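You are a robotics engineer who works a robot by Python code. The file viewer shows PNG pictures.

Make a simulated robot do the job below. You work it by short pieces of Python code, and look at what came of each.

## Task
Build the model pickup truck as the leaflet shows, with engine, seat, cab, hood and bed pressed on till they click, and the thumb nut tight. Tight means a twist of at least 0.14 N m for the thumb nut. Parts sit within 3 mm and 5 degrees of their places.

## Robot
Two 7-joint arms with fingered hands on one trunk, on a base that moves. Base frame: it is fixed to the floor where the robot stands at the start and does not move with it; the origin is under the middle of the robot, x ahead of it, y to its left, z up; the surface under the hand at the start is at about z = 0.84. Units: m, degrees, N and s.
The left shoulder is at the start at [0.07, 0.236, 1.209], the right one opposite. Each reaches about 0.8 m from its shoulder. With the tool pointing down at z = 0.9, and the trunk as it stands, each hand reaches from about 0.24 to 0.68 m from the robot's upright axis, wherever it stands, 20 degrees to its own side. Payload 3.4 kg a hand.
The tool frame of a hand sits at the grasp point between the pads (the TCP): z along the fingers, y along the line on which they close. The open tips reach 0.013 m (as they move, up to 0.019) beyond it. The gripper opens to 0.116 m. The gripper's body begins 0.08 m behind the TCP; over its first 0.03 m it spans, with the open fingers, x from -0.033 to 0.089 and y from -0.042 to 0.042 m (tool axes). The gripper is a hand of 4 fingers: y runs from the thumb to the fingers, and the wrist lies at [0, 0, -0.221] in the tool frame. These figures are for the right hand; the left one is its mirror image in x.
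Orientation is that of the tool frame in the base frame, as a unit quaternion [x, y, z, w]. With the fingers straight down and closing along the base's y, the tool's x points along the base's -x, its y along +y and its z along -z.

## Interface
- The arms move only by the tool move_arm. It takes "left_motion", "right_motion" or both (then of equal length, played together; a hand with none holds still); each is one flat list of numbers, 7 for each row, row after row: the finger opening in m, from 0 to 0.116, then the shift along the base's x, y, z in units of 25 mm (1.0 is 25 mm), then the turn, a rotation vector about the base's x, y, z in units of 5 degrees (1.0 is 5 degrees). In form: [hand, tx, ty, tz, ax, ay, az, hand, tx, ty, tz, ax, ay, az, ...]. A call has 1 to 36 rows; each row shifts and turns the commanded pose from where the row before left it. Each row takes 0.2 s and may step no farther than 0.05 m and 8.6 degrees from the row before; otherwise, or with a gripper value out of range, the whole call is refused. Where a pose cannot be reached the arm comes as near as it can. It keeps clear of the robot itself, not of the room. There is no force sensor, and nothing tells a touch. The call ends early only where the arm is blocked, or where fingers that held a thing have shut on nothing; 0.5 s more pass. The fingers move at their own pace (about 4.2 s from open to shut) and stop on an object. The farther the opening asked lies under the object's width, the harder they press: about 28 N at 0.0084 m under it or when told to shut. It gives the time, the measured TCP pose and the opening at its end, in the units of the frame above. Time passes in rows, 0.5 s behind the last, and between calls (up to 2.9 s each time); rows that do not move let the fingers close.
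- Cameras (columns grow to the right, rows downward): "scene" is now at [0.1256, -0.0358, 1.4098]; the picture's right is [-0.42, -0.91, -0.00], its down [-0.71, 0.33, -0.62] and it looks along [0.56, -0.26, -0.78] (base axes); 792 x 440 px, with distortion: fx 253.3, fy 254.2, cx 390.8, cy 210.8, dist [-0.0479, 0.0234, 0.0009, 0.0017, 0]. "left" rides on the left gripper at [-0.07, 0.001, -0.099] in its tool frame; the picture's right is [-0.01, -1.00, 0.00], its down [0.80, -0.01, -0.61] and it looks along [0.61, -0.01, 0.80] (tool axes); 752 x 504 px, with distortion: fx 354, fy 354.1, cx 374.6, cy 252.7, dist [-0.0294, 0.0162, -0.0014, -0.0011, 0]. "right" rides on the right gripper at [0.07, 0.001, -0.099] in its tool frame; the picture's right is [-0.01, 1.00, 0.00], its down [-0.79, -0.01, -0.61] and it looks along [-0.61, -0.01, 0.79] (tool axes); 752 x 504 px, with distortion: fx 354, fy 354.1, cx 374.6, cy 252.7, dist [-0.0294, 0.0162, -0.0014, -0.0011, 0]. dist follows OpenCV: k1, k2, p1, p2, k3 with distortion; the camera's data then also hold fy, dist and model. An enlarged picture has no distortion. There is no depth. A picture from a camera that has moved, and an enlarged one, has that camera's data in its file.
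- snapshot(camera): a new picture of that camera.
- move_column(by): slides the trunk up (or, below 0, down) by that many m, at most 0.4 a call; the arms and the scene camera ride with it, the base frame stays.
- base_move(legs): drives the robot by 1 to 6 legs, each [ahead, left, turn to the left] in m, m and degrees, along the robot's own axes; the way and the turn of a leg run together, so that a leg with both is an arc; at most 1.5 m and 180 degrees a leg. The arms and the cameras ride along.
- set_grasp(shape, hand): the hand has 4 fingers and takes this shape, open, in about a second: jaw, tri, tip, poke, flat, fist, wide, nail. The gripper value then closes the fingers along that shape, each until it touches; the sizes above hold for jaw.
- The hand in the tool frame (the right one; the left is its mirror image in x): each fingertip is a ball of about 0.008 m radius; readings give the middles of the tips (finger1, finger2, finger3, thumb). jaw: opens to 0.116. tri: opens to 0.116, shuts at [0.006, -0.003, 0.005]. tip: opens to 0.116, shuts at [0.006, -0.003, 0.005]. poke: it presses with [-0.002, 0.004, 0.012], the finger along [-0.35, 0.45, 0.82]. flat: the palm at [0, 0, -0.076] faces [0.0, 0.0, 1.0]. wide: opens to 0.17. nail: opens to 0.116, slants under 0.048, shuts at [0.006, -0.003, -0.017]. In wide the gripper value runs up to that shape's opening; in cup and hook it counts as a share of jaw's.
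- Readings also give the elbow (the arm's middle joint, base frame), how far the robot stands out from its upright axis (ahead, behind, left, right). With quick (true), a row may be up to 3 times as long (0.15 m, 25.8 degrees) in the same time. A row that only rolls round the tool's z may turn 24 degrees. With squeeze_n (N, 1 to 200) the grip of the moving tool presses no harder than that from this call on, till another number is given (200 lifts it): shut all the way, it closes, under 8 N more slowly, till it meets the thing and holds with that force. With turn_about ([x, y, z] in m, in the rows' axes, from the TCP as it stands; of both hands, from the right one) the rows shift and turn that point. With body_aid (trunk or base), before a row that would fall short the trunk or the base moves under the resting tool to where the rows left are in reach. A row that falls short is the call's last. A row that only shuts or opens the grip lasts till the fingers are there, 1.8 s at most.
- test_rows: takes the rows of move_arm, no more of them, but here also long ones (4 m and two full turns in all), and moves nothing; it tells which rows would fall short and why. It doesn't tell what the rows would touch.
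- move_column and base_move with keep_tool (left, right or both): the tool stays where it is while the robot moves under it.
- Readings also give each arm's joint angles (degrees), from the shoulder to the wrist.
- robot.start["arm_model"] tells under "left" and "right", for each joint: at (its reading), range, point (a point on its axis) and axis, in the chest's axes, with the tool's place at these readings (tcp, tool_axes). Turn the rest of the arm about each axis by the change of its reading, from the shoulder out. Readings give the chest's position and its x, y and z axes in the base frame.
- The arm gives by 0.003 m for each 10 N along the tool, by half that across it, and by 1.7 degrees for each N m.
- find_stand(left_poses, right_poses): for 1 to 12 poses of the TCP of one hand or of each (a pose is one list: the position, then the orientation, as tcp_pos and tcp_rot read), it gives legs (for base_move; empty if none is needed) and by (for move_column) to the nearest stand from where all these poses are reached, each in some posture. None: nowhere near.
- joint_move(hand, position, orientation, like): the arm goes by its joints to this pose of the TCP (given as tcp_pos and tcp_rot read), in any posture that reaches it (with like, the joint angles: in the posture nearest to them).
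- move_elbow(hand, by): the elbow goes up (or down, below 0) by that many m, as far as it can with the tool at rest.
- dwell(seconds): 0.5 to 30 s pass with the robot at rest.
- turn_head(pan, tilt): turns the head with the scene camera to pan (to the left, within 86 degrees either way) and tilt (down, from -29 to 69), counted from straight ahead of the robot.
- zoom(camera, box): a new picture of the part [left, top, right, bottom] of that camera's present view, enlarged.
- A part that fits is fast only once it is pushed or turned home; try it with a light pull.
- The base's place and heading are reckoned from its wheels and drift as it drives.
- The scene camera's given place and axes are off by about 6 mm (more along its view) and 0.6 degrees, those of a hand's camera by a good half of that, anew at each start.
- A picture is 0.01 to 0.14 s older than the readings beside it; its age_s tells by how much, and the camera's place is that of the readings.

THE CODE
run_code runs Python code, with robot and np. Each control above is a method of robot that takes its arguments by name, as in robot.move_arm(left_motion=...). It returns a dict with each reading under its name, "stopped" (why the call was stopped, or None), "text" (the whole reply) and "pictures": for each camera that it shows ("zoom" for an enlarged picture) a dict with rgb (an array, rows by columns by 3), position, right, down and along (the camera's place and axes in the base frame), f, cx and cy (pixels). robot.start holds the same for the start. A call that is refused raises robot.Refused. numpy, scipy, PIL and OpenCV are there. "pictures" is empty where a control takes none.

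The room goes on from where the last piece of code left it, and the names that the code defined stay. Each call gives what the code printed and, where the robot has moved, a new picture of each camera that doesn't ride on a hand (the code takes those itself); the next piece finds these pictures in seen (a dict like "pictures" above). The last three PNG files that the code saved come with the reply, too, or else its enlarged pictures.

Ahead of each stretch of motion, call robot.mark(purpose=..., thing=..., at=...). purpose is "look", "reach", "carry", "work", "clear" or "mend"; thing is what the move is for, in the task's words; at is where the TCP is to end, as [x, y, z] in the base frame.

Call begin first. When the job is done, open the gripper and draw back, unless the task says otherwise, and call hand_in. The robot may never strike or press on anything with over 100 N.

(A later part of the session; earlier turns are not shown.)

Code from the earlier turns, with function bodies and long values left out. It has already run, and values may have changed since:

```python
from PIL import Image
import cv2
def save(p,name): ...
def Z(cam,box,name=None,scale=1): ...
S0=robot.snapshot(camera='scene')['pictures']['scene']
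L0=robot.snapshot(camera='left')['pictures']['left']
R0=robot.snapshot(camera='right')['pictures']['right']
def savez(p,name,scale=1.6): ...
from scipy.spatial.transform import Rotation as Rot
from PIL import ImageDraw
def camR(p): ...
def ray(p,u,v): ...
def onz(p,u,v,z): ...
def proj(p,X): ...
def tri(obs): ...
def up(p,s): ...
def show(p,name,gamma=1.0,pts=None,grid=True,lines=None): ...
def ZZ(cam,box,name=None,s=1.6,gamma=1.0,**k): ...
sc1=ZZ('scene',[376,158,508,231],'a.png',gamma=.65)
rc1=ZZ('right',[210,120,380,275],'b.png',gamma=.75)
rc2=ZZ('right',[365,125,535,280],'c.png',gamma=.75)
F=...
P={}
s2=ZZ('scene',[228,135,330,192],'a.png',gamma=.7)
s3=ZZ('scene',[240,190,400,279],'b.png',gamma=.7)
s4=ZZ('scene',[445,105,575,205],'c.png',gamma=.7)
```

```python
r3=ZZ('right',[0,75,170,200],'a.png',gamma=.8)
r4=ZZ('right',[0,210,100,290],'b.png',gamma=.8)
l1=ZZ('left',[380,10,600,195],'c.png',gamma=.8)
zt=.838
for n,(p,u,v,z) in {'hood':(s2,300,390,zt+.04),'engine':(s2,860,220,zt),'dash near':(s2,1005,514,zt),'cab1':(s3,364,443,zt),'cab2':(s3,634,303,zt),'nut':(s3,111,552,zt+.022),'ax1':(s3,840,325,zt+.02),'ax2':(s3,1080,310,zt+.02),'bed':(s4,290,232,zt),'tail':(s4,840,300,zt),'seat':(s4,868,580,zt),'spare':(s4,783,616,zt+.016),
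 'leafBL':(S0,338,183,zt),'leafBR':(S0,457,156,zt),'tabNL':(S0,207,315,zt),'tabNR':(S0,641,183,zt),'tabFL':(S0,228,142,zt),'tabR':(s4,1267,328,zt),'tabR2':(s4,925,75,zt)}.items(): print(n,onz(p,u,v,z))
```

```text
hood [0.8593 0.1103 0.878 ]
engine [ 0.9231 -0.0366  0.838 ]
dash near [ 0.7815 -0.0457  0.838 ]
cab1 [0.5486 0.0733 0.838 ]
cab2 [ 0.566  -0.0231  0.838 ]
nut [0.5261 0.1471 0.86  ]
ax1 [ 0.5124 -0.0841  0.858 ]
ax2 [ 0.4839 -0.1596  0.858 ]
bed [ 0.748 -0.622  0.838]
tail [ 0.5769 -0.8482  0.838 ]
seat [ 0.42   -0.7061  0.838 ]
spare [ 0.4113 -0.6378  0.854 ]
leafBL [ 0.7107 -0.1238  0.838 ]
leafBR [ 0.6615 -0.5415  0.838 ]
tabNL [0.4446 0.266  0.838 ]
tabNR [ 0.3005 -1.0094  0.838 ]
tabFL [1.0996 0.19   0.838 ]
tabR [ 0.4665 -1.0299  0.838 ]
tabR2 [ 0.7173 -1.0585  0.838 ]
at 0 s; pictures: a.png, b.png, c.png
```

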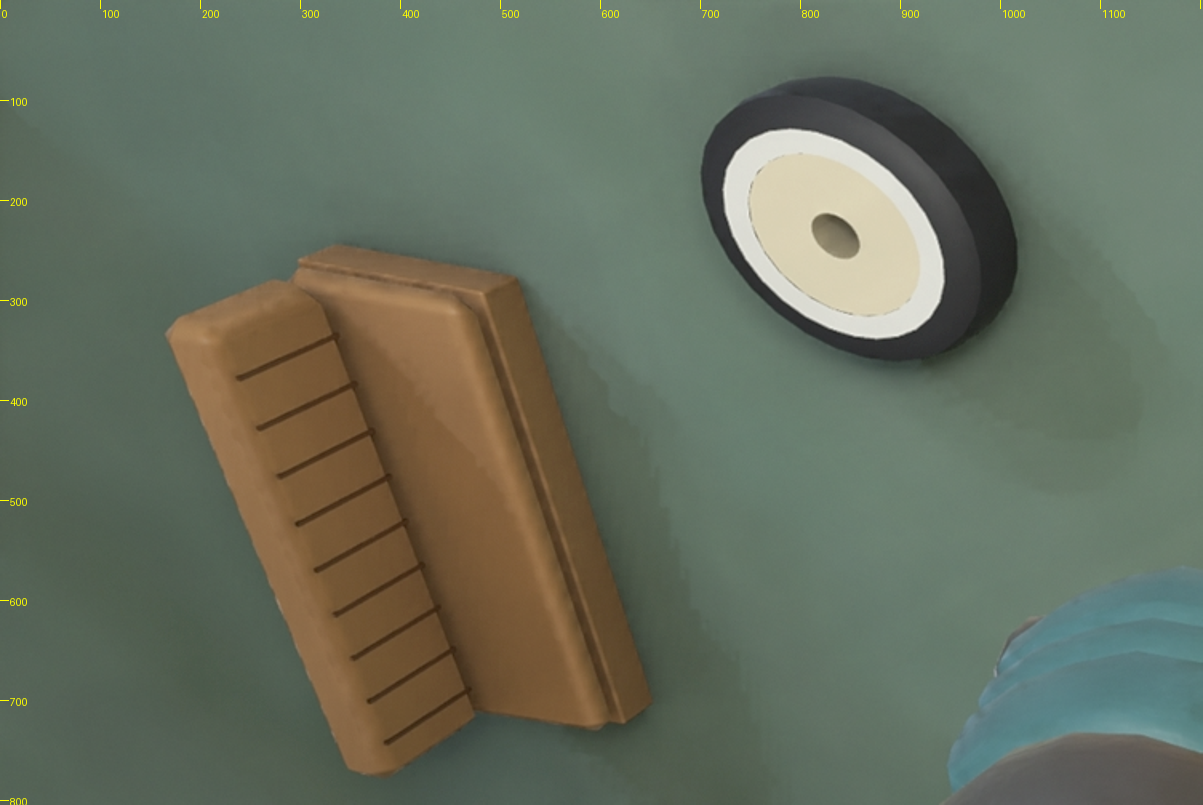

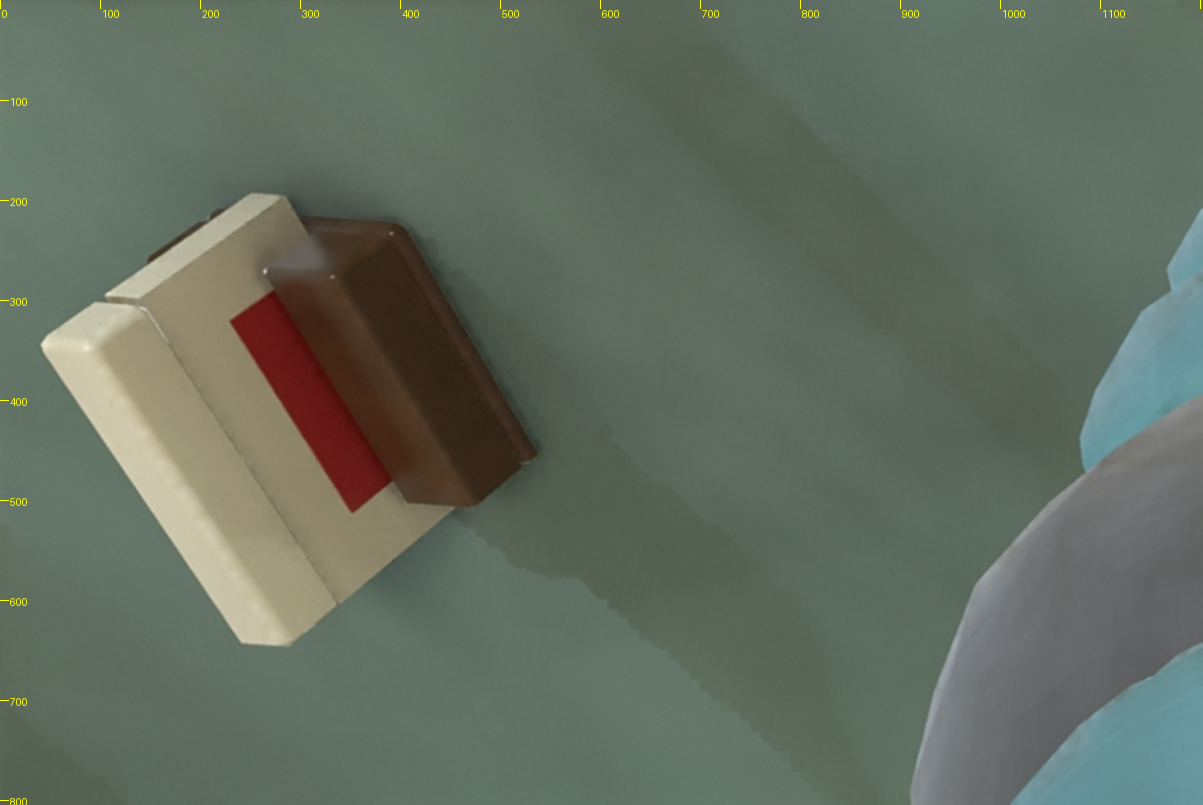

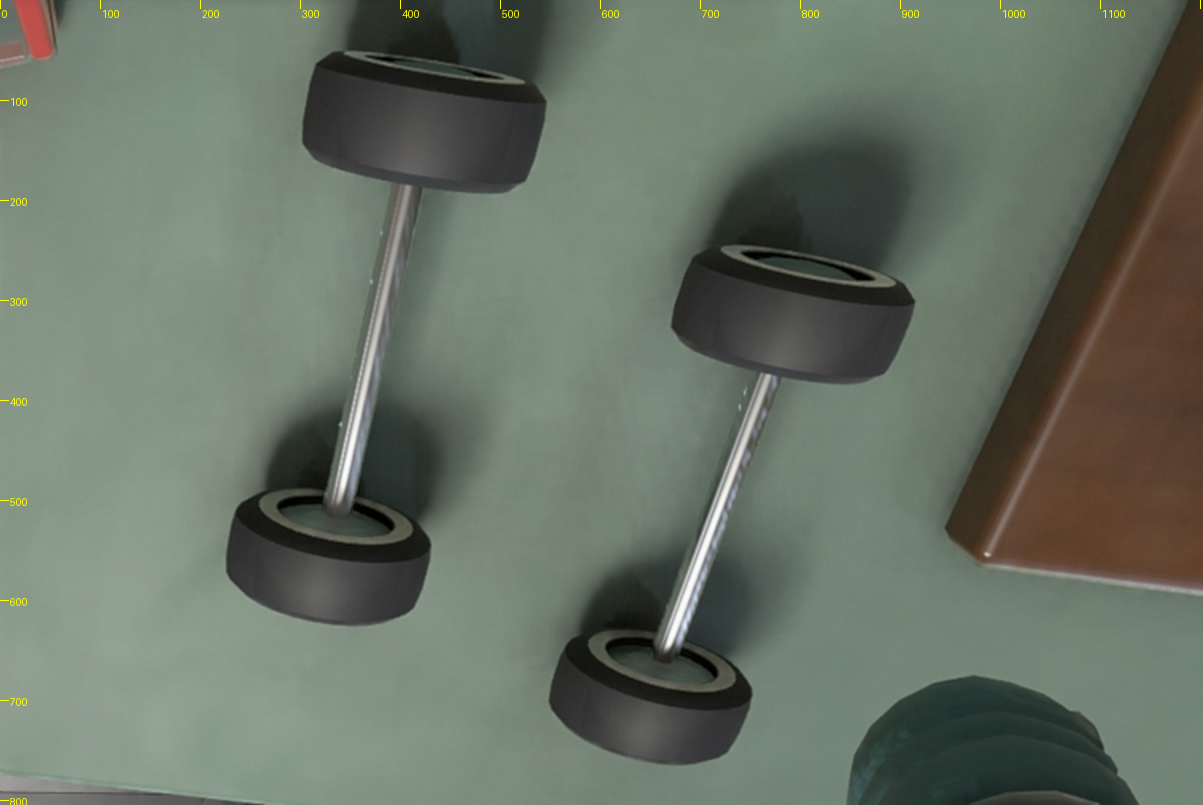

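```python
from scipy.optimize import least_squares
AM=robot.start['arm_model']
def Rdown(psi): return (Rot.from_euler('z',psi,degrees=True)*Rot.from_quat([0,1,0,0]))
def pose(x,psi): return [float(a) for a in x]+[float(a) for a in Rdown(psi).as_quat()]
def rod(a,t):
    K=np.array([[0,-a[2],a[1]],[a[2],0,-a[0]],[-a[1],a[0],0]]); return np.eye(3)+np.sin(t)*K+(1-np.cos(t))*K@K
def fk(h,q):
    m=AM[h]; R=np.eye(3); t=np.zeros(3); pts=[]
    for i in range(7):
        a=np.array(m['axis'][i]); a=a/np.linalg.norm(a); p=np.array(m['point'][i])
        pts.append(R@p+t)
        Ri=rod(a,np.radians(q[i]-m['at'][i])); t=R@(p-Ri@p)+t; R=R@Ri
    return R@np.array(m['tcp'])+t, R@np.array(m['tool_axes']).T, np.array(pts)
for e in (2,10,20,30,60,90,120,144):
    q=list(AM['left']['at']); q[3]=e; _,_,pts=fk('left',q); print(e,np.linalg.norm(pts[5]-pts[1]))
for n,l,r in [('engine',[pose([.94,-.04,.86],80)],None),('engine+ch',[pose([.94,-.04,.86],80),pose([.523,-.48,.9],84)],None),('hood+ch',[pose([.89,.11,.87],70),pose([.523,-.48,.9],84)],None),('bed',None,[pose([.79,-.64,.86],60),pose([.54,-.32,.9],84)]),
   ('ax',None,[pose([.51,-.08,.86],84),pose([.523,-.48,.88],84)])]:
    k={}
    if l:k['left_poses']=l
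    if r:k['right_poses']=r
    print(n,robot.find_stand(**k)['text'])
l2=ZZ('left',[200,170,600,504],'a.png',gamma=.6)
s5=ZZ('scene',[250,240,700,440],'b.png',gamma=.7)
for z in (0.1,.2,.25,.3): print(z,onz(L0,578/1.6,378/1.6,z),onz(L0,509/1.6,295/1.6,z),onz(S0,348,426,z),onz(S0,400,372,z))
```

```text
2 0.5778708821020913
10 0.5797719730523659
20 0.5781870823522075
30 0.5722137232530806
60 0.5285875040176012
90 0.4490824513839754
120 0.3392153474900657
144 0.23465854460945207
engine legs: [[0.375, -0.15, 0.0], [0.0, 0.0, -15.0]]
by: 0.0
engine+ch legs: [[0.375, -0.3, 0.0], [0.0, 0.0, -15.0]]
by: 0.0
hood+ch legs: [[0.3, -0.225, 0.0], [0.0, 0.0, -30.0]]
by: 0.0
bed legs: [[0.3, -0.3, 0.0]]
by: 0.0
ax legs: [[0.075, 0.0, 0.0]]
by: 0.0
0.1 [-0.1617  0.0172  0.1   ] [0.0479 0.1582 0.1   ] [0.1501 0.1437 0.1   ] [ 0.2287 -0.1276  0.1   ]
0.2 [-0.0922  0.0129  0.2   ] [0.098  0.1409 0.2   ] [0.1483 0.13   0.2   ] [ 0.2208 -0.1206  0.2   ]
0.25 [-0.0574  0.0108  0.25  ] [0.1231 0.1322 0.25  ] [0.1473 0.1232 0.25  ] [ 0.2169 -0.1171  0.25  ]
0.3 [-0.0226  0.0087  0.3   ] [0.1481 0.1236 0.3   ] [0.1464 0.1163 0.3   ] [ 0.2129 -0.1136  0.3   ]
at 0 s; pictures: scene, a.png, b.png
```

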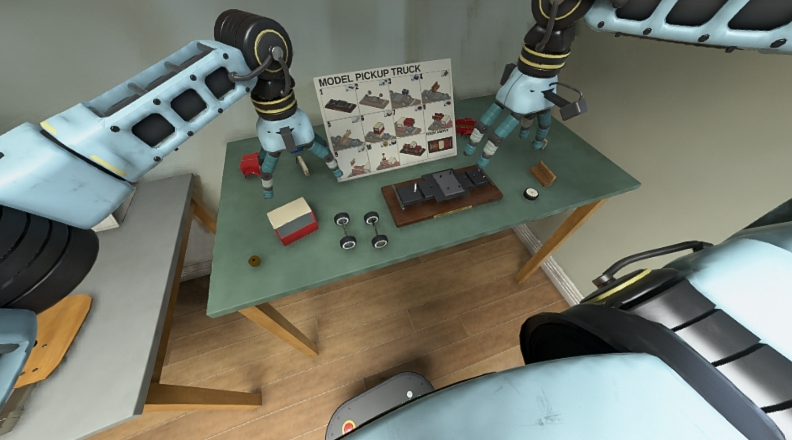

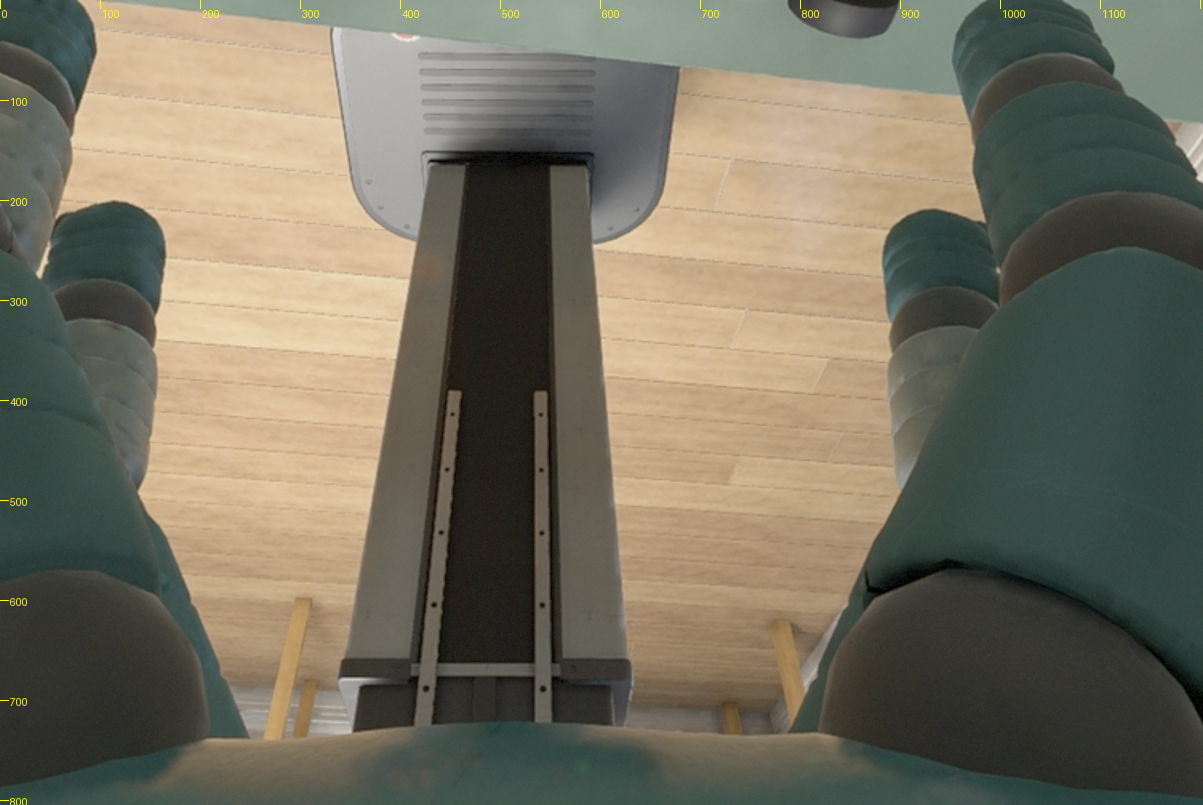

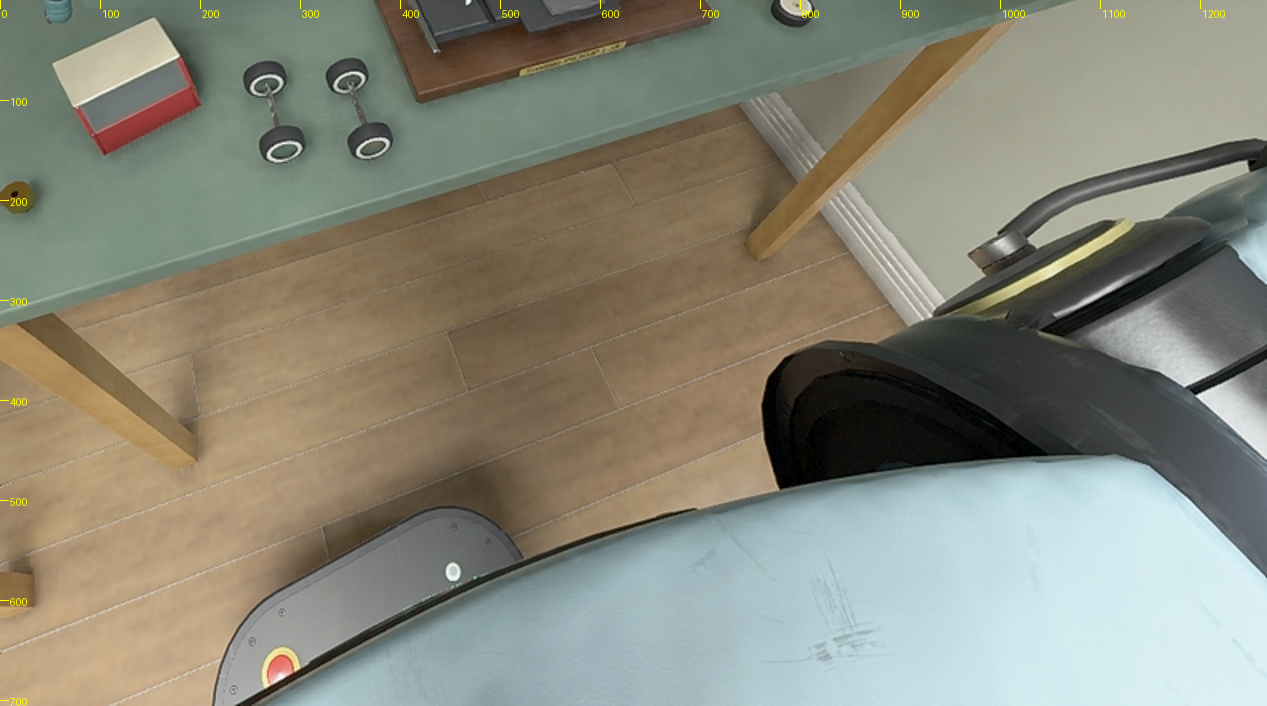

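```python
BL=onz(S0,338,183,zt);BR=onz(S0,457,156,zt); e=(BR-BL)/np.linalg.norm(BR-BL)
for B,(u,v) in ((BL,(313.5,78)),(BR,(451,58))):
    o,d=ray(S0,u,v); t=((B-o)@e)/(d@e); X=o+t*d; print('top',X,np.linalg.norm(X-B))
    ts=np.linspace(.4,1.4,1001); dd=np.linalg.norm(o+ts[:,None]*d-B,axis=1); i=np.where(np.diff(np.sign(dd-.297)))[0]; print([o+ts[j]*d for j in i])
print('legs',onz(s5,185,465,0),onz(s5,760,258,0),onz(s5,30,600,0),'wall',onz(s5,900,330,0),onz(s5,740,100,0))
print('grey table',onz(S0,194,174,.75),onz(S0,138,413,.75))
# axles: inner hub far wheel not seen by left; use outer ring centres / rod
for nm,o in {'ax1 farin':[(s3,820,247)],'ax1 nearout':[(s3,868,433)],'ax2 farin':[(s3,1051,238)],'ax2 nearout':[(s3,1117,423)],'L ax1 farout':[(l1,435,67)],'L ax1 nearin':[(l1,336,516)],'L ax2 farout':[(l1,808,266)],'L ax2 nearin':[(l1,662,660)]}.items():
    print(nm,onz(o[0][0],o[0][1],o[0][2],.858))
l3=ZZ('left',[110,0,380,120],'a.png',gamma=.8)
r5=ZZ('right',[530,110,752,310],'b.png',gamma=.8)
l4=ZZ('left',[560,0,752,180],'c.png',gamma=.7)
```

```text
top [ 0.7856 -0.1327  1.1322] 0.3036750873405279
[]
top [ 0.811  -0.5591  1.1025] 0.304373945768082
[]
legs [0.4731 0.2211 0.    ] [ 0.3374 -0.9626  0.    ] [0.3924 0.4911 0.    ] wall [ 0.1081 -1.1068  0.    ] [ 0.6683 -1.2045  0.    ]
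grey table [1.0896 0.3566 0.75  ] [0.3426 0.4398 0.75  ]
ax1 farin [ 0.5463 -0.0882  0.858 ]
ax1 nearout [ 0.4686 -0.0788  0.858 ]
ax2 farin [ 0.516  -0.1623  0.858 ]
ax2 nearout [ 0.438  -0.1532  0.858 ]
L ax1 farout [ 0.563  -0.0874  0.858 ]
L ax1 nearin [ 0.4842 -0.0779  0.858 ]
L ax2 farout [ 0.5319 -0.1625  0.858 ]
L ax2 nearin [ 0.4534 -0.1531  0.858 ]
at 0 s; pictures: a.png, b.png, c.png
```

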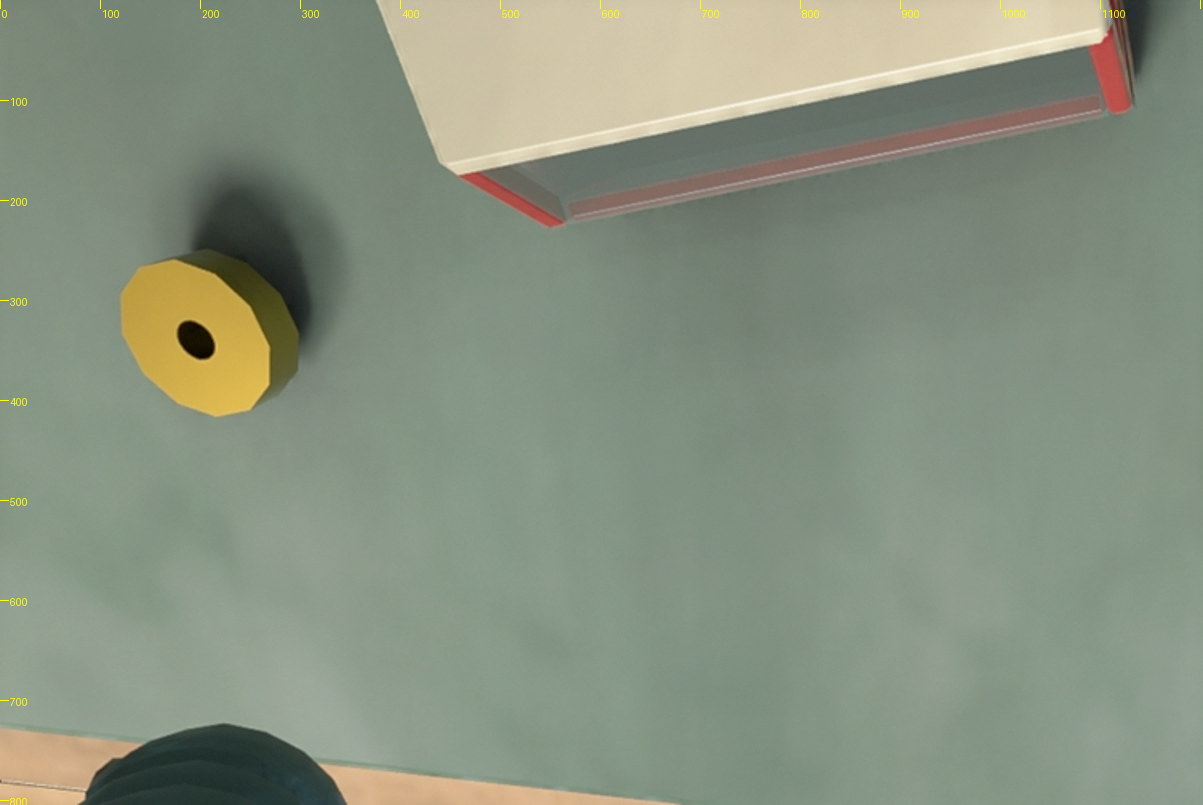

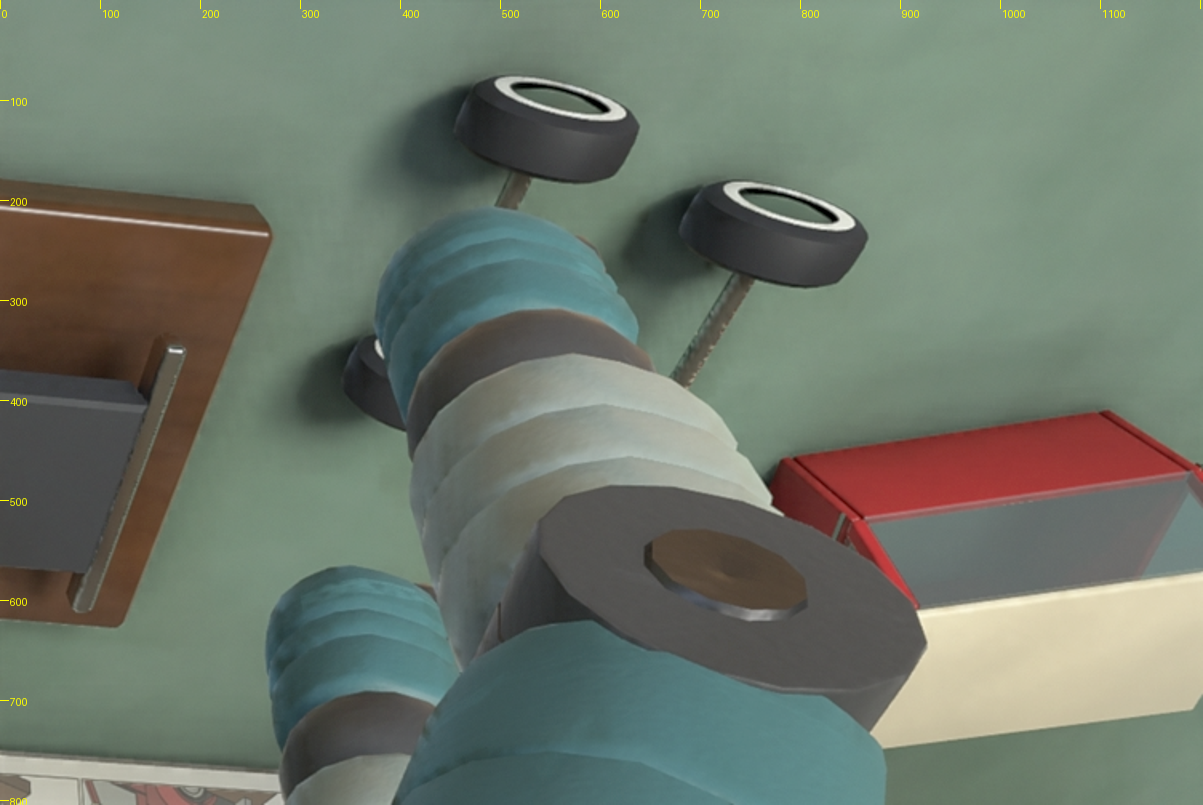

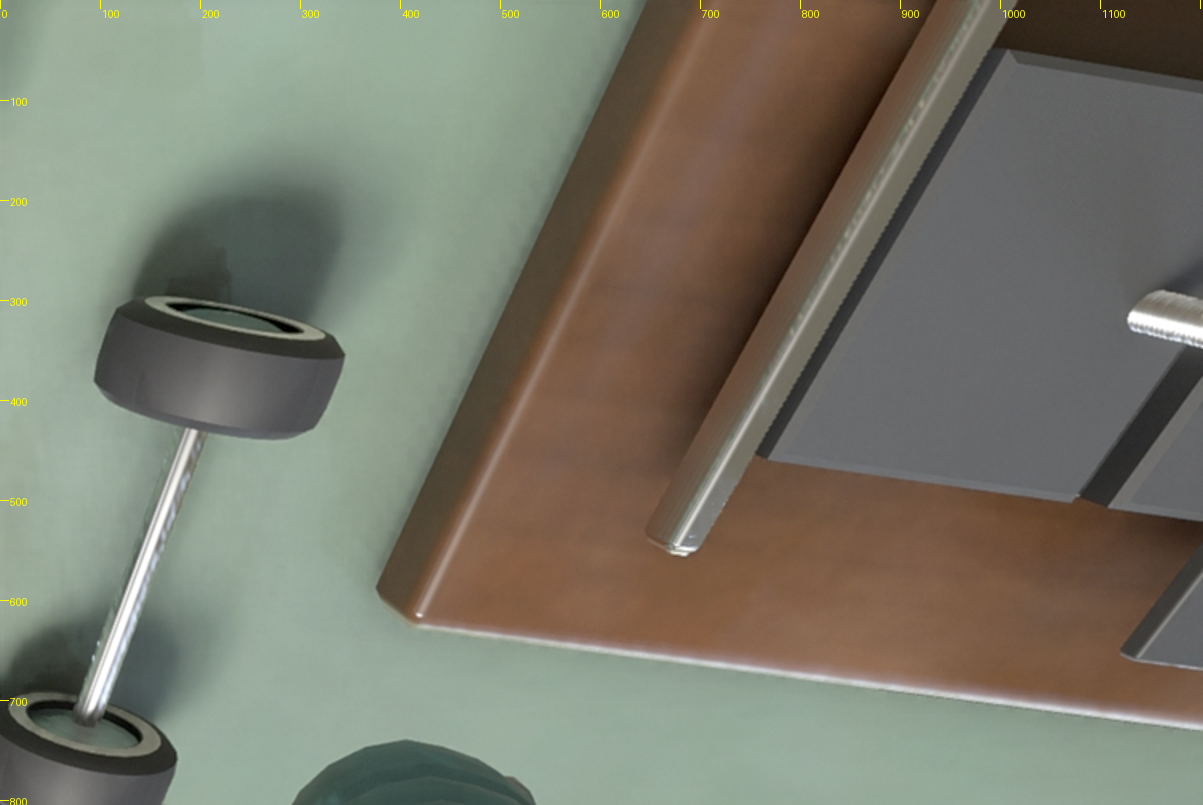

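```python
robot.mark(purpose='reach',thing='axle',at=[0.485,-0.177,0.863])
r=robot.set_grasp(shape='tip',hand='right'); print(r['text']); print(r['pictures'].keys())
R1=robot.snapshot(camera='right'); print(R1['text']); R1=R1['pictures']['right']; savez(R1,'a.png')
print({k:v for k,v in R1.items() if k!='rgb'})
```

```text
time_s: 0.9
left_tcp_pos: [0.5174, -0.0288, 1.0803]
left_tcp_rot: [-0.001, 1.0, 0.001, -0.001]
left_gripper_width: 0.1157
left_shape: jaw
left_fingertips: [[-0.0194, 0.066, 0.0059], [0.0195, 0.0669, 0.0052], [0.0194, -0.0658, 0.0049], [-0.0195, -0.0666, 0.0052]]
left_joint angles: [96.1, 1.8, -80.7, 61.4, -89.2, 101.3, -29.9]
left_elbow: [0.3412, 0.2152, 1.2445]
right_tcp_pos: [0.3837, -0.3852, 1.127]
right_tcp_rot: [0.001, 1.0, 0.0, -0.001]
right_gripper_width: 0.1158
right_shape: tip
right_fingertips: [[0.0188, 0.0663, 0.0049], [-0.0187, 0.0657, 0.0048], [-0.0196, -0.066, 0.005], [0.019, -0.0662, 0.005]]
right_joint angles: [3.2, 117.9, 7.3, 111.5, -60.3, 89.1, 112.3]
right_elbow: [0.0927, -0.4772, 1.3393]
trunk travel left (down, up): [-0.716, 0.224]
robot x, y, heading: [0.0023, 0.0008, 0.1]
stands out: [0.614, 0.263, 0.291, 0.552]
chest position: [0.0031, -0.0017, 1.2088]
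chest axes: [[1.0, 0.0, -0.0026], [0.0, 1.0, 0.0016], [0.0026, -0.0016, 1.0]]
head pan, tilt: [-25.0, 51.3]
dict_keys([])
taken
{'position': array([ 0.3156, -0.3865,  1.2275]), 'right': array([0.0083, 1.    , 0.0039]), 'down': array([ 0.7976, -0.0089,  0.6032]), 'along': array([ 0.6032, -0.0018, -0.7977]), 'f': 354.0, 'cx': 374.6, 'cy': 252.7, 'fy': 354.1, 'dist': array([-0.0294,  0.0162, -0.0014, -0.0011,  0.    ]), 'model': 'radial', 'age_s': 0.035}
at 1 s; pictures: scene, a.png
```

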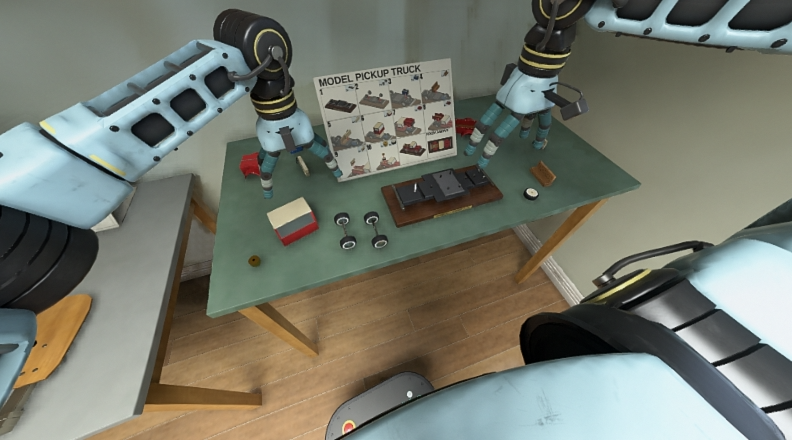

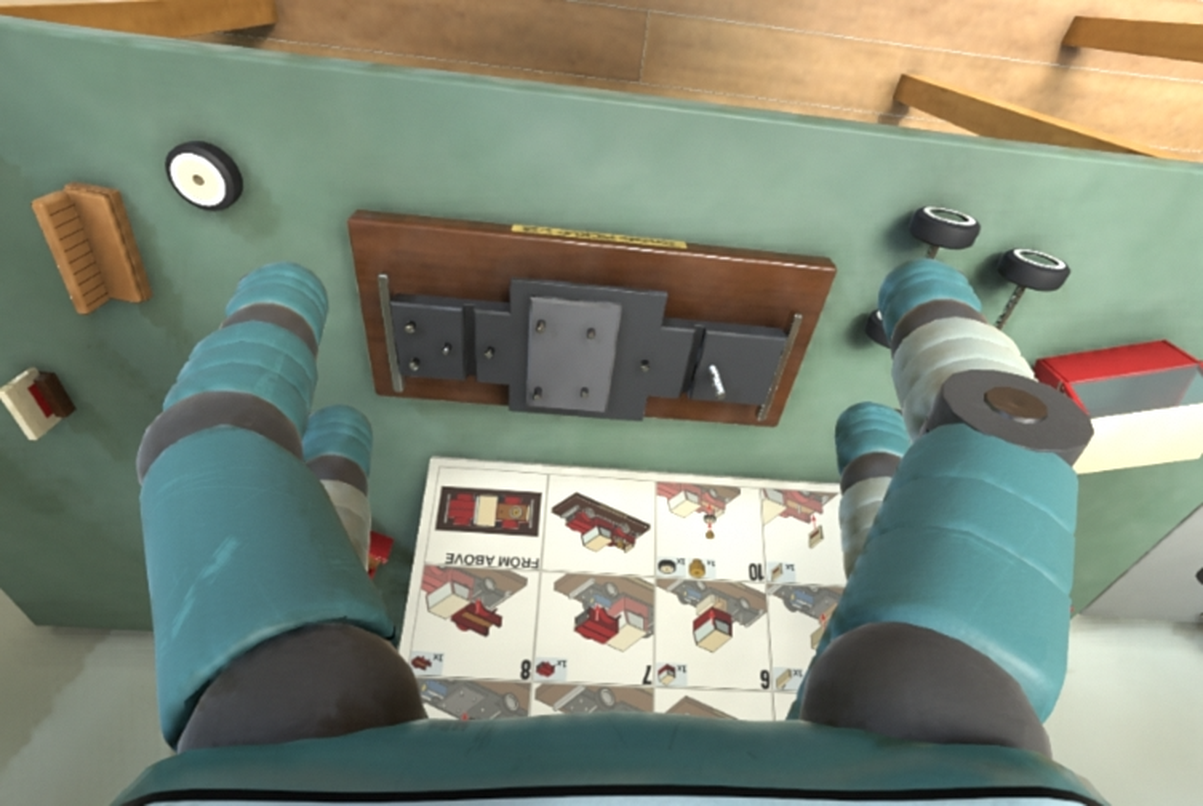

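```python
from scipy.interpolate import PchipInterpolator
ST={'r':r}
CMD={h:{'p':np.array(r[h+'_tcp_pos'],float),'R':Rot.from_quat(r[h+'_tcp_rot']),'g':0.116} for h in ('left','right')}
def meas(h,r=None):
    r=r or ST['r']; return np.array(r[h+'_tcp_pos'],float),Rot.from_quat(r[h+'_tcp_rot'])
def ypr(R): return (R*Rdown(0).inv()).as_euler('zyx',degrees=True)   # yaw, then tilts about base y, x
def sync(h):
    CMD[h]['p'],CMD[h]['R']=meas(h)
def chaikin(P,k=3,cut=.03):
    P=np.array(P,float)
    for _ in range(k):
        Q=[P[0]]
        for i in range(1,len(P)-1):
            for j in (i-1,i+1):
                d=P[j]-P[i]; L=np.linalg.norm(d[:3]); Q.append(P[i]+d*min(.25,cut/max(L,1e-9)))
        P=np.array(Q+[P[-1]])
    return P
def plan(h,wps,g=None,v=.035,w=7.5,n=None,cut=.03,ease=True,gfrac=(0,1)):
    # wps: list of (pos, cumulative yaw change in deg) ; optional last element: exact final Rotation
    c=CMD[h]; Rend=None
    if isinstance(wps[-1],Rot): Rend=wps[-1]; wps=wps[:-1]
    P=chaikin([list(c['p'])+[0]]+[list(p)+[a] for p,a in wps],cut=cut)
    cost=np.maximum(np.linalg.norm(np.diff(P[:,:3],axis=0),axis=1)/v,np.abs(np.diff(P[:,3]))/w)+1e-9
    s=np.r_[0,np.cumsum(cost)]
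    if n is None: n=int(np.ceil(s[-1]-1e-6))+(2 if ease else 0)
    n=max(n,1)
    sp=np.ones(n)
    if ease and n>=4: sp[[0,-1]]=.33; sp[[1,-2]]=.72
    t=np.r_[0,np.cumsum(sp)]/sp.sum()
    Q=np.stack([np.interp(t*s[-1],s,P[:,i]) for i in range(4)],1)
    fix=np.zeros(3) if Rend is None else ((Rot.from_euler('z',Q[-1,3],degrees=True)*c['R']).inv()*Rend).as_rotvec()
    Rs=[Rot.from_euler('z',Q[i,3],degrees=True)*c['R']*Rot.from_rotvec(fix*t[i]) for i in range(n+1)]
    g=c['g'] if g is None else g
    rows=[]
    for i in range(n):
        gi=g if t[i+1]>gfrac[0] else c['g']
        rows.append([gi]+list((Q[i+1,:3]-Q[i,:3])/.025)+list((Rs[i+1]*Rs[i].inv()).as_rotvec(degrees=True)/5))
    return np.array(rows)
def flat(rows): return [float(round(x,5)) for x in np.array(rows).ravel()]
def rep(h,r=None):
    r=r or ST['r']; p,R=meas(h,r)
    print(h,'t',r['time_s'],'pos',p,'err mm',np.round((p-CMD[h]['p'])*1e3,1),'ypr',np.round(ypr(R),2),'cmd',np.round(ypr(CMD[h]['R']),2),'w',r[h+'_gripper_width'],'q',r[h+'_joint angles'])
def go(left=None,right=None,quiet=False,**k):
    a={}
    if left is not None:a['left_motion']=flat(left)
    if right is not None:a['right_motion']=flat(right)
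    r=robot.move_arm(**a,**k); ST['r']=r
    for h,rows in (('left',left),('right',right)):
        if rows is None: continue
        for row in np.array(rows):
            CMD[h]['p']=CMD[h]['p']+row[1:4]*.025; CMD[h]['R']=Rot.from_rotvec(row[4:7]*5,degrees=True)*CMD[h]['R']; CMD[h]['g']=row[0]
        if not quiet: rep(h)
    if r['stopped']: print('STOPPED',r['stopped'],r['text'])
    return r
def test(left=None,right=None):
    a={}
    if left is not None:a['left_motion']=flat(left)
    if right is not None:a['right_motion']=flat(right)
    print(robot.test_rows(**a)['text'])
def dyaw(h,psi):
    return (psi-ypr(CMD[h]['R'])[0]+180)%360-180
def hold(h,g,n): return np.array([[g,0,0,0,0,0,0]]*n,float)
ax2=np.array([.485,-.158,.858]); ax1=np.array([.5155,-.083,.858])
psi=83.3; T=ax2-Rdown(psi).apply([.019,0,.005])
rr=plan('right',[(T+[0,0,.13],psi*.95),(T+[0,0,.07],psi),Rdown(psi)],g=.110)
ll=plan('left',[([.53,.2,1.075],55),([.45,.36,1.06],95),Rdown(95)],n=len(rr),cut=.08)
print(T,len(rr),np.abs(ll[:,1:4]).max(),np.abs(ll[:,4:]).max()); test(ll,rr)
```

```text
[ 0.4872 -0.1391  0.863 ] 14 1.3064462814977136 1.5683538538762605
right hand would fall short: row 12, 13, 14 (row 12: joint 1, 2 at its end (1 is at the shoulder); short by 0.006 m and 1.0 degrees; another posture of the arm reaches the last pose; with body_aid the robot looks for a place from which the rows are in reach)
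left fingertips at the last pose, as now bent (base frame): [[0.382, 0.374, 1.054], [0.385, 0.336, 1.054], [0.517, 0.347, 1.054], [0.514, 0.385, 1.054]]
right fingertips at the last pose, as now bent (base frame): [[0.419, -0.15, 0.929], [0.424, -0.112, 0.929], [0.555, -0.127, 0.929], [0.55, -0.165, 0.929]]
at 1 s; pictures: scene
```

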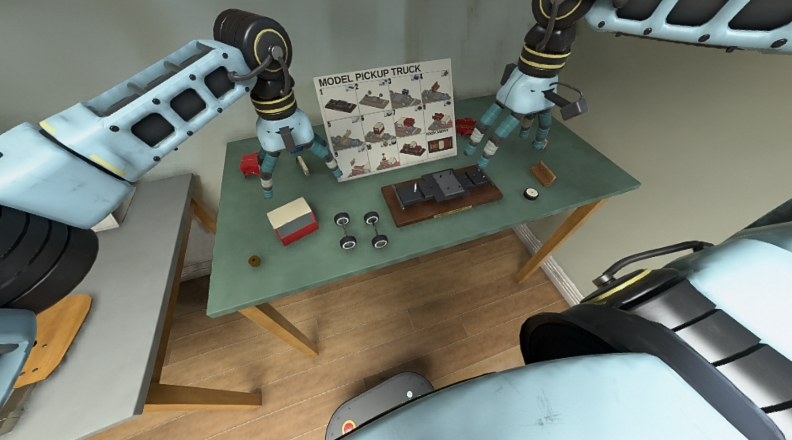

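```python
def to_chest(p,R,base=(0.003,-0.0017,0.),cz=1.2088):
    Rb=Rot.from_euler('z',base[2],degrees=True)
    return Rb.inv().apply(np.array(p)-[base[0],base[1],cz]),(Rb.inv()*R)
def ik(h,p,R,q0,base=(0.003,-0.0017,0.),cz=1.2088,wq=1e-5):
    pc,Rc=to_chest(p,R,base,cz); lo,hi=np.array(AM[h]['range']).T; q0=np.clip(np.array(q0,float),lo+.1,hi-.1)
    def f(q):
        a,b,_=fk(h,q); return np.r_[a-pc,.2*(Rot.from_matrix(b)*Rc.inv()).as_rotvec(),wq*(q-q0)]
    s=least_squares(f,q0,bounds=(lo,hi)); return s.x,np.linalg.norm(s.fun[:6])
qr=np.array(r['right_joint angles'])
for like in ([90,40,-80,80,-90,90,20],[70,30,-50,75,-80,90,20],[50,30,-30,75,-60,90,20],[40,20,-10,75,-40,90,20]):
    q,e=ik('right',T+[0,0,.10],Rdown(psi),like); print(np.round(q,1),round(e,5),'elbow',fk('right',q)[2][3]+[0,0,1.2088])
    for t in np.linspace(0,1,6):
        a,b,pts=fk('right',qr+(q-qr)*t); print('    ',a+[0,0,1.2088],b[:,2])
```

```text
[ 83.4  37.9 -86.2  96.1 -95.   90.3  64.7] 0.0 elbow [ 0.2991 -0.3797  1.1852]
     [ 0.3787 -0.3823  1.1312] [ 0.0033 -0.0023 -1.    ]
     [ 0.3831 -0.4081  1.0785] [ 0.0372  0.1792 -0.9831]
     [ 0.4061 -0.372   1.018 ] [ 0.0127  0.3196 -0.9475]
     [ 0.4378 -0.2924  0.9773] [-0.054   0.3566 -0.9327]
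     [ 0.4632 -0.2032  0.9614] [-0.0908  0.247  -0.9648]
     [ 0.4842 -0.1374  0.963 ] [-0.  0. -1.]
[  68.2   34.9  -66.9   96.1 -106.7  101.6   62.5] 0.0 elbow [ 0.2935 -0.3694  1.1317]
     [ 0.3787 -0.3823  1.1312] [ 0.0033 -0.0023 -1.    ]
     [ 0.3819 -0.4133  1.0797] [ 0.0216  0.1356 -0.9905]
     [ 0.4011 -0.3887  1.0177] [-0.009   0.2437 -0.9698]
     [ 0.4322 -0.3193  0.9721] [-0.0657  0.2728 -0.9598]
     [ 0.4623 -0.2278  0.9547] [-0.0895  0.1883 -0.978 ]
     [ 0.4842 -0.1374  0.963 ] [-0.  0. -1.]
[  62.    32.3  -58.8   96.  -112.4  106.5   60.7] 0.0 elbow [ 0.2899 -0.3598  1.1086]
     [ 0.3787 -0.3823  1.1312] [ 0.0033 -0.0023 -1.    ]
     [ 0.3818 -0.4152  1.0796] [ 0.0162  0.1191 -0.9928]
     [ 0.3998 -0.3943  1.0167] [-0.0168  0.2147 -0.9766]
     [ 0.4304 -0.3281  0.9693] [-0.0705  0.2401 -0.9682]
     [ 0.4619 -0.2357  0.9514] [-0.0893  0.1649 -0.9823]
     [ 0.4842 -0.1374  0.963 ] [-0.  0. -1.]
[  58.4   30.2  -53.9   96.  -116.3  109.6   59.2] 0.0 elbow [ 0.2872 -0.3521  1.0946]
     [ 0.3787 -0.3823  1.1312] [ 0.0033 -0.0023 -1.    ]
     [ 0.3818 -0.4164  1.0793] [ 0.0136  0.1095 -0.9939]
     [ 0.3994 -0.3976  1.0158] [-0.0206  0.1975 -0.9801]
     [ 0.4298 -0.3329  0.9673] [-0.0724  0.2208 -0.9726]
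     [ 0.4618 -0.2399  0.9491] [-0.0886  0.1512 -0.9845]
     [ 0.4842 -0.1374  0.963 ] [-0.  0. -1.]
at 1 s; pictures: none, as the robot has not moved
```

```python
robot.mark(purpose='clear',thing='axle',at=[.45,.36,1.06])
go(left=ll)
robot.mark(purpose='reach',thing='axle',at=[float(x) for x in T])
def jm(h,p,psi,like):
    r=robot.joint_move(hand=h,position=[float(x) for x in p],orientation=[float(x) for x in Rdown(psi).as_quat()],like=[float(x) for x in like]); ST['r']=r
    CMD[h]['p']=np.array(p,float); CMD[h]['R']=Rdown(psi); rep(h)
    if r['stopped']: print(r['text'])
    return r
s6=ZZ('scene',[228,125,330,185],'a.png',gamma=.7)
jm('right',T+[0,0,.085],psi,[83,38,-86,96,-95,90,65])
def snap(cam,name=None,s=1.6,gamma=.85,**k):
    p=up(robot.snapshot(camera=cam)['pictures'][cam],s); tag(p,cam)
    if name: show(p,name,gamma,**k)
    return p
def tag(p,cam):
    p['cam']=cam; p['t']=ST['r']['time_s']; p['rd']={k:v for k,v in ST['r'].items() if k not in('pictures','text')}
def ZZ(cam,box,name=None,s=1.6,gamma=.8,**k):
    p=up(robot.zoom(camera=cam,box=[float(b) for b in box])['pictures']['zoom'],s); tag(p,cam)
    if name: show(p,name,gamma,**k)
    return p
R2=snap('right','b.png'); L2=snap('left','c.png')
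def intool(p,h,rd):
    a,b=meas(h,rd); return b.inv().apply(p['position']-a),(b.inv()*Rot.from_matrix(camR(p))).as_matrix().T
for p,h,rd in ((R0,'right',robot.start),(R1,'right',r),(R2,'right',ST['r']),(L0,'left',robot.start),(L2,'left',ST['r'])):
    a,b=intool(p,h,rd); print(h,a,b.ravel())
print(ST['r']['text'])
```

```text
left t 5.0 pos [0.4497 0.3611 1.0598] err mm [-0.3  1.1 -0.2] ypr [94.78 -0.08  0.08] cmd [95.  0. -0.] w 0.1157 q [89.0, 72.6, -76.0, 103.4, -87.4, 102.6, 35.8]
right t 7.6 pos [ 0.4898 -0.139   0.9478] err mm [ 2.6  0.1 -0.2] ypr [83.35 -0.08 -0.09] cmd [83.3  0.  -0. ] w 0.1158 q [82.3, 38.1, -87.1, 96.5, -96.4, 88.7, 65.0]
right [ 0.0684 -0.0014 -0.1004] [-0.0063  1.     -0.0028 -0.7957 -0.0067 -0.6056 -0.6056 -0.0015  0.7958]
right [ 0.0683 -0.0014 -0.1004] [-0.0062  1.     -0.0039 -0.7964 -0.0073 -0.6047 -0.6048 -0.0006  0.7964]
right [ 0.0695  0.0007 -0.0985] [-0.0101  0.9999 -0.001  -0.7936 -0.0086 -0.6083 -0.6083 -0.0054  0.7937]
left [-0.0692  0.0004 -0.0986] [-0.0059 -1.     -0.      0.795  -0.0047 -0.6065  0.6065 -0.0036  0.795 ]
left [-0.0724  0.0018 -0.0966] [-0.0078 -1.     -0.0012  0.7948 -0.0054 -0.6069  0.6068 -0.0056  0.7948]
time_s: 7.6
left_tcp_pos: [0.4493, 0.3604, 1.0609]
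left_tcp_rot: [0.736, -0.677, 0.0, 0.0]
left_gripper_width: 0.1157
left_shape: jaw
left_fingertips: [[-0.0194, 0.066, 0.0059], [0.0195, 0.0669, 0.0052], [0.0194, -0.0658, 0.0049], [-0.0195, -0.0666, 0.0052]]
left_joint angles: [88.9, 72.8, -75.9, 103.6, -87.4, 102.6, 35.8]
left_elbow: [0.1788, 0.4895, 1.2142]
right_tcp_pos: [0.4898, -0.139, 0.9478]
right_tcp_rot: [-0.665, 0.747, -0.001, 0.0]
right_gripper_width: 0.1158
right_shape: tip
right_fingertips: [[0.0188, 0.0663, 0.0049], [-0.0187, 0.0657, 0.0048], [-0.0196, -0.066, 0.005], [0.019, -0.0662, 0.005]]
right_joint angles: [82.3, 38.1, -87.1, 96.5, -96.4, 88.7, 65.0]
right_elbow: [0.2986, -0.3822, 1.1779]
trunk travel left (down, up): [-0.716, 0.224]
robot x, y, heading: [0.0023, 0.0008, 0.1]
stands out: [0.566, 0.263, 0.556, 0.446]
chest position: [0.0035, 0.0007, 1.2089]
chest axes: [[1.0, 0.0, -0.0027], [0.0, 1.0, -0.0006], [0.0027, 0.0006, 1.0]]
head pan, tilt: [-25.0, 51.3]
at 8 s; pictures: scene, a.png, b.png, c.png
```

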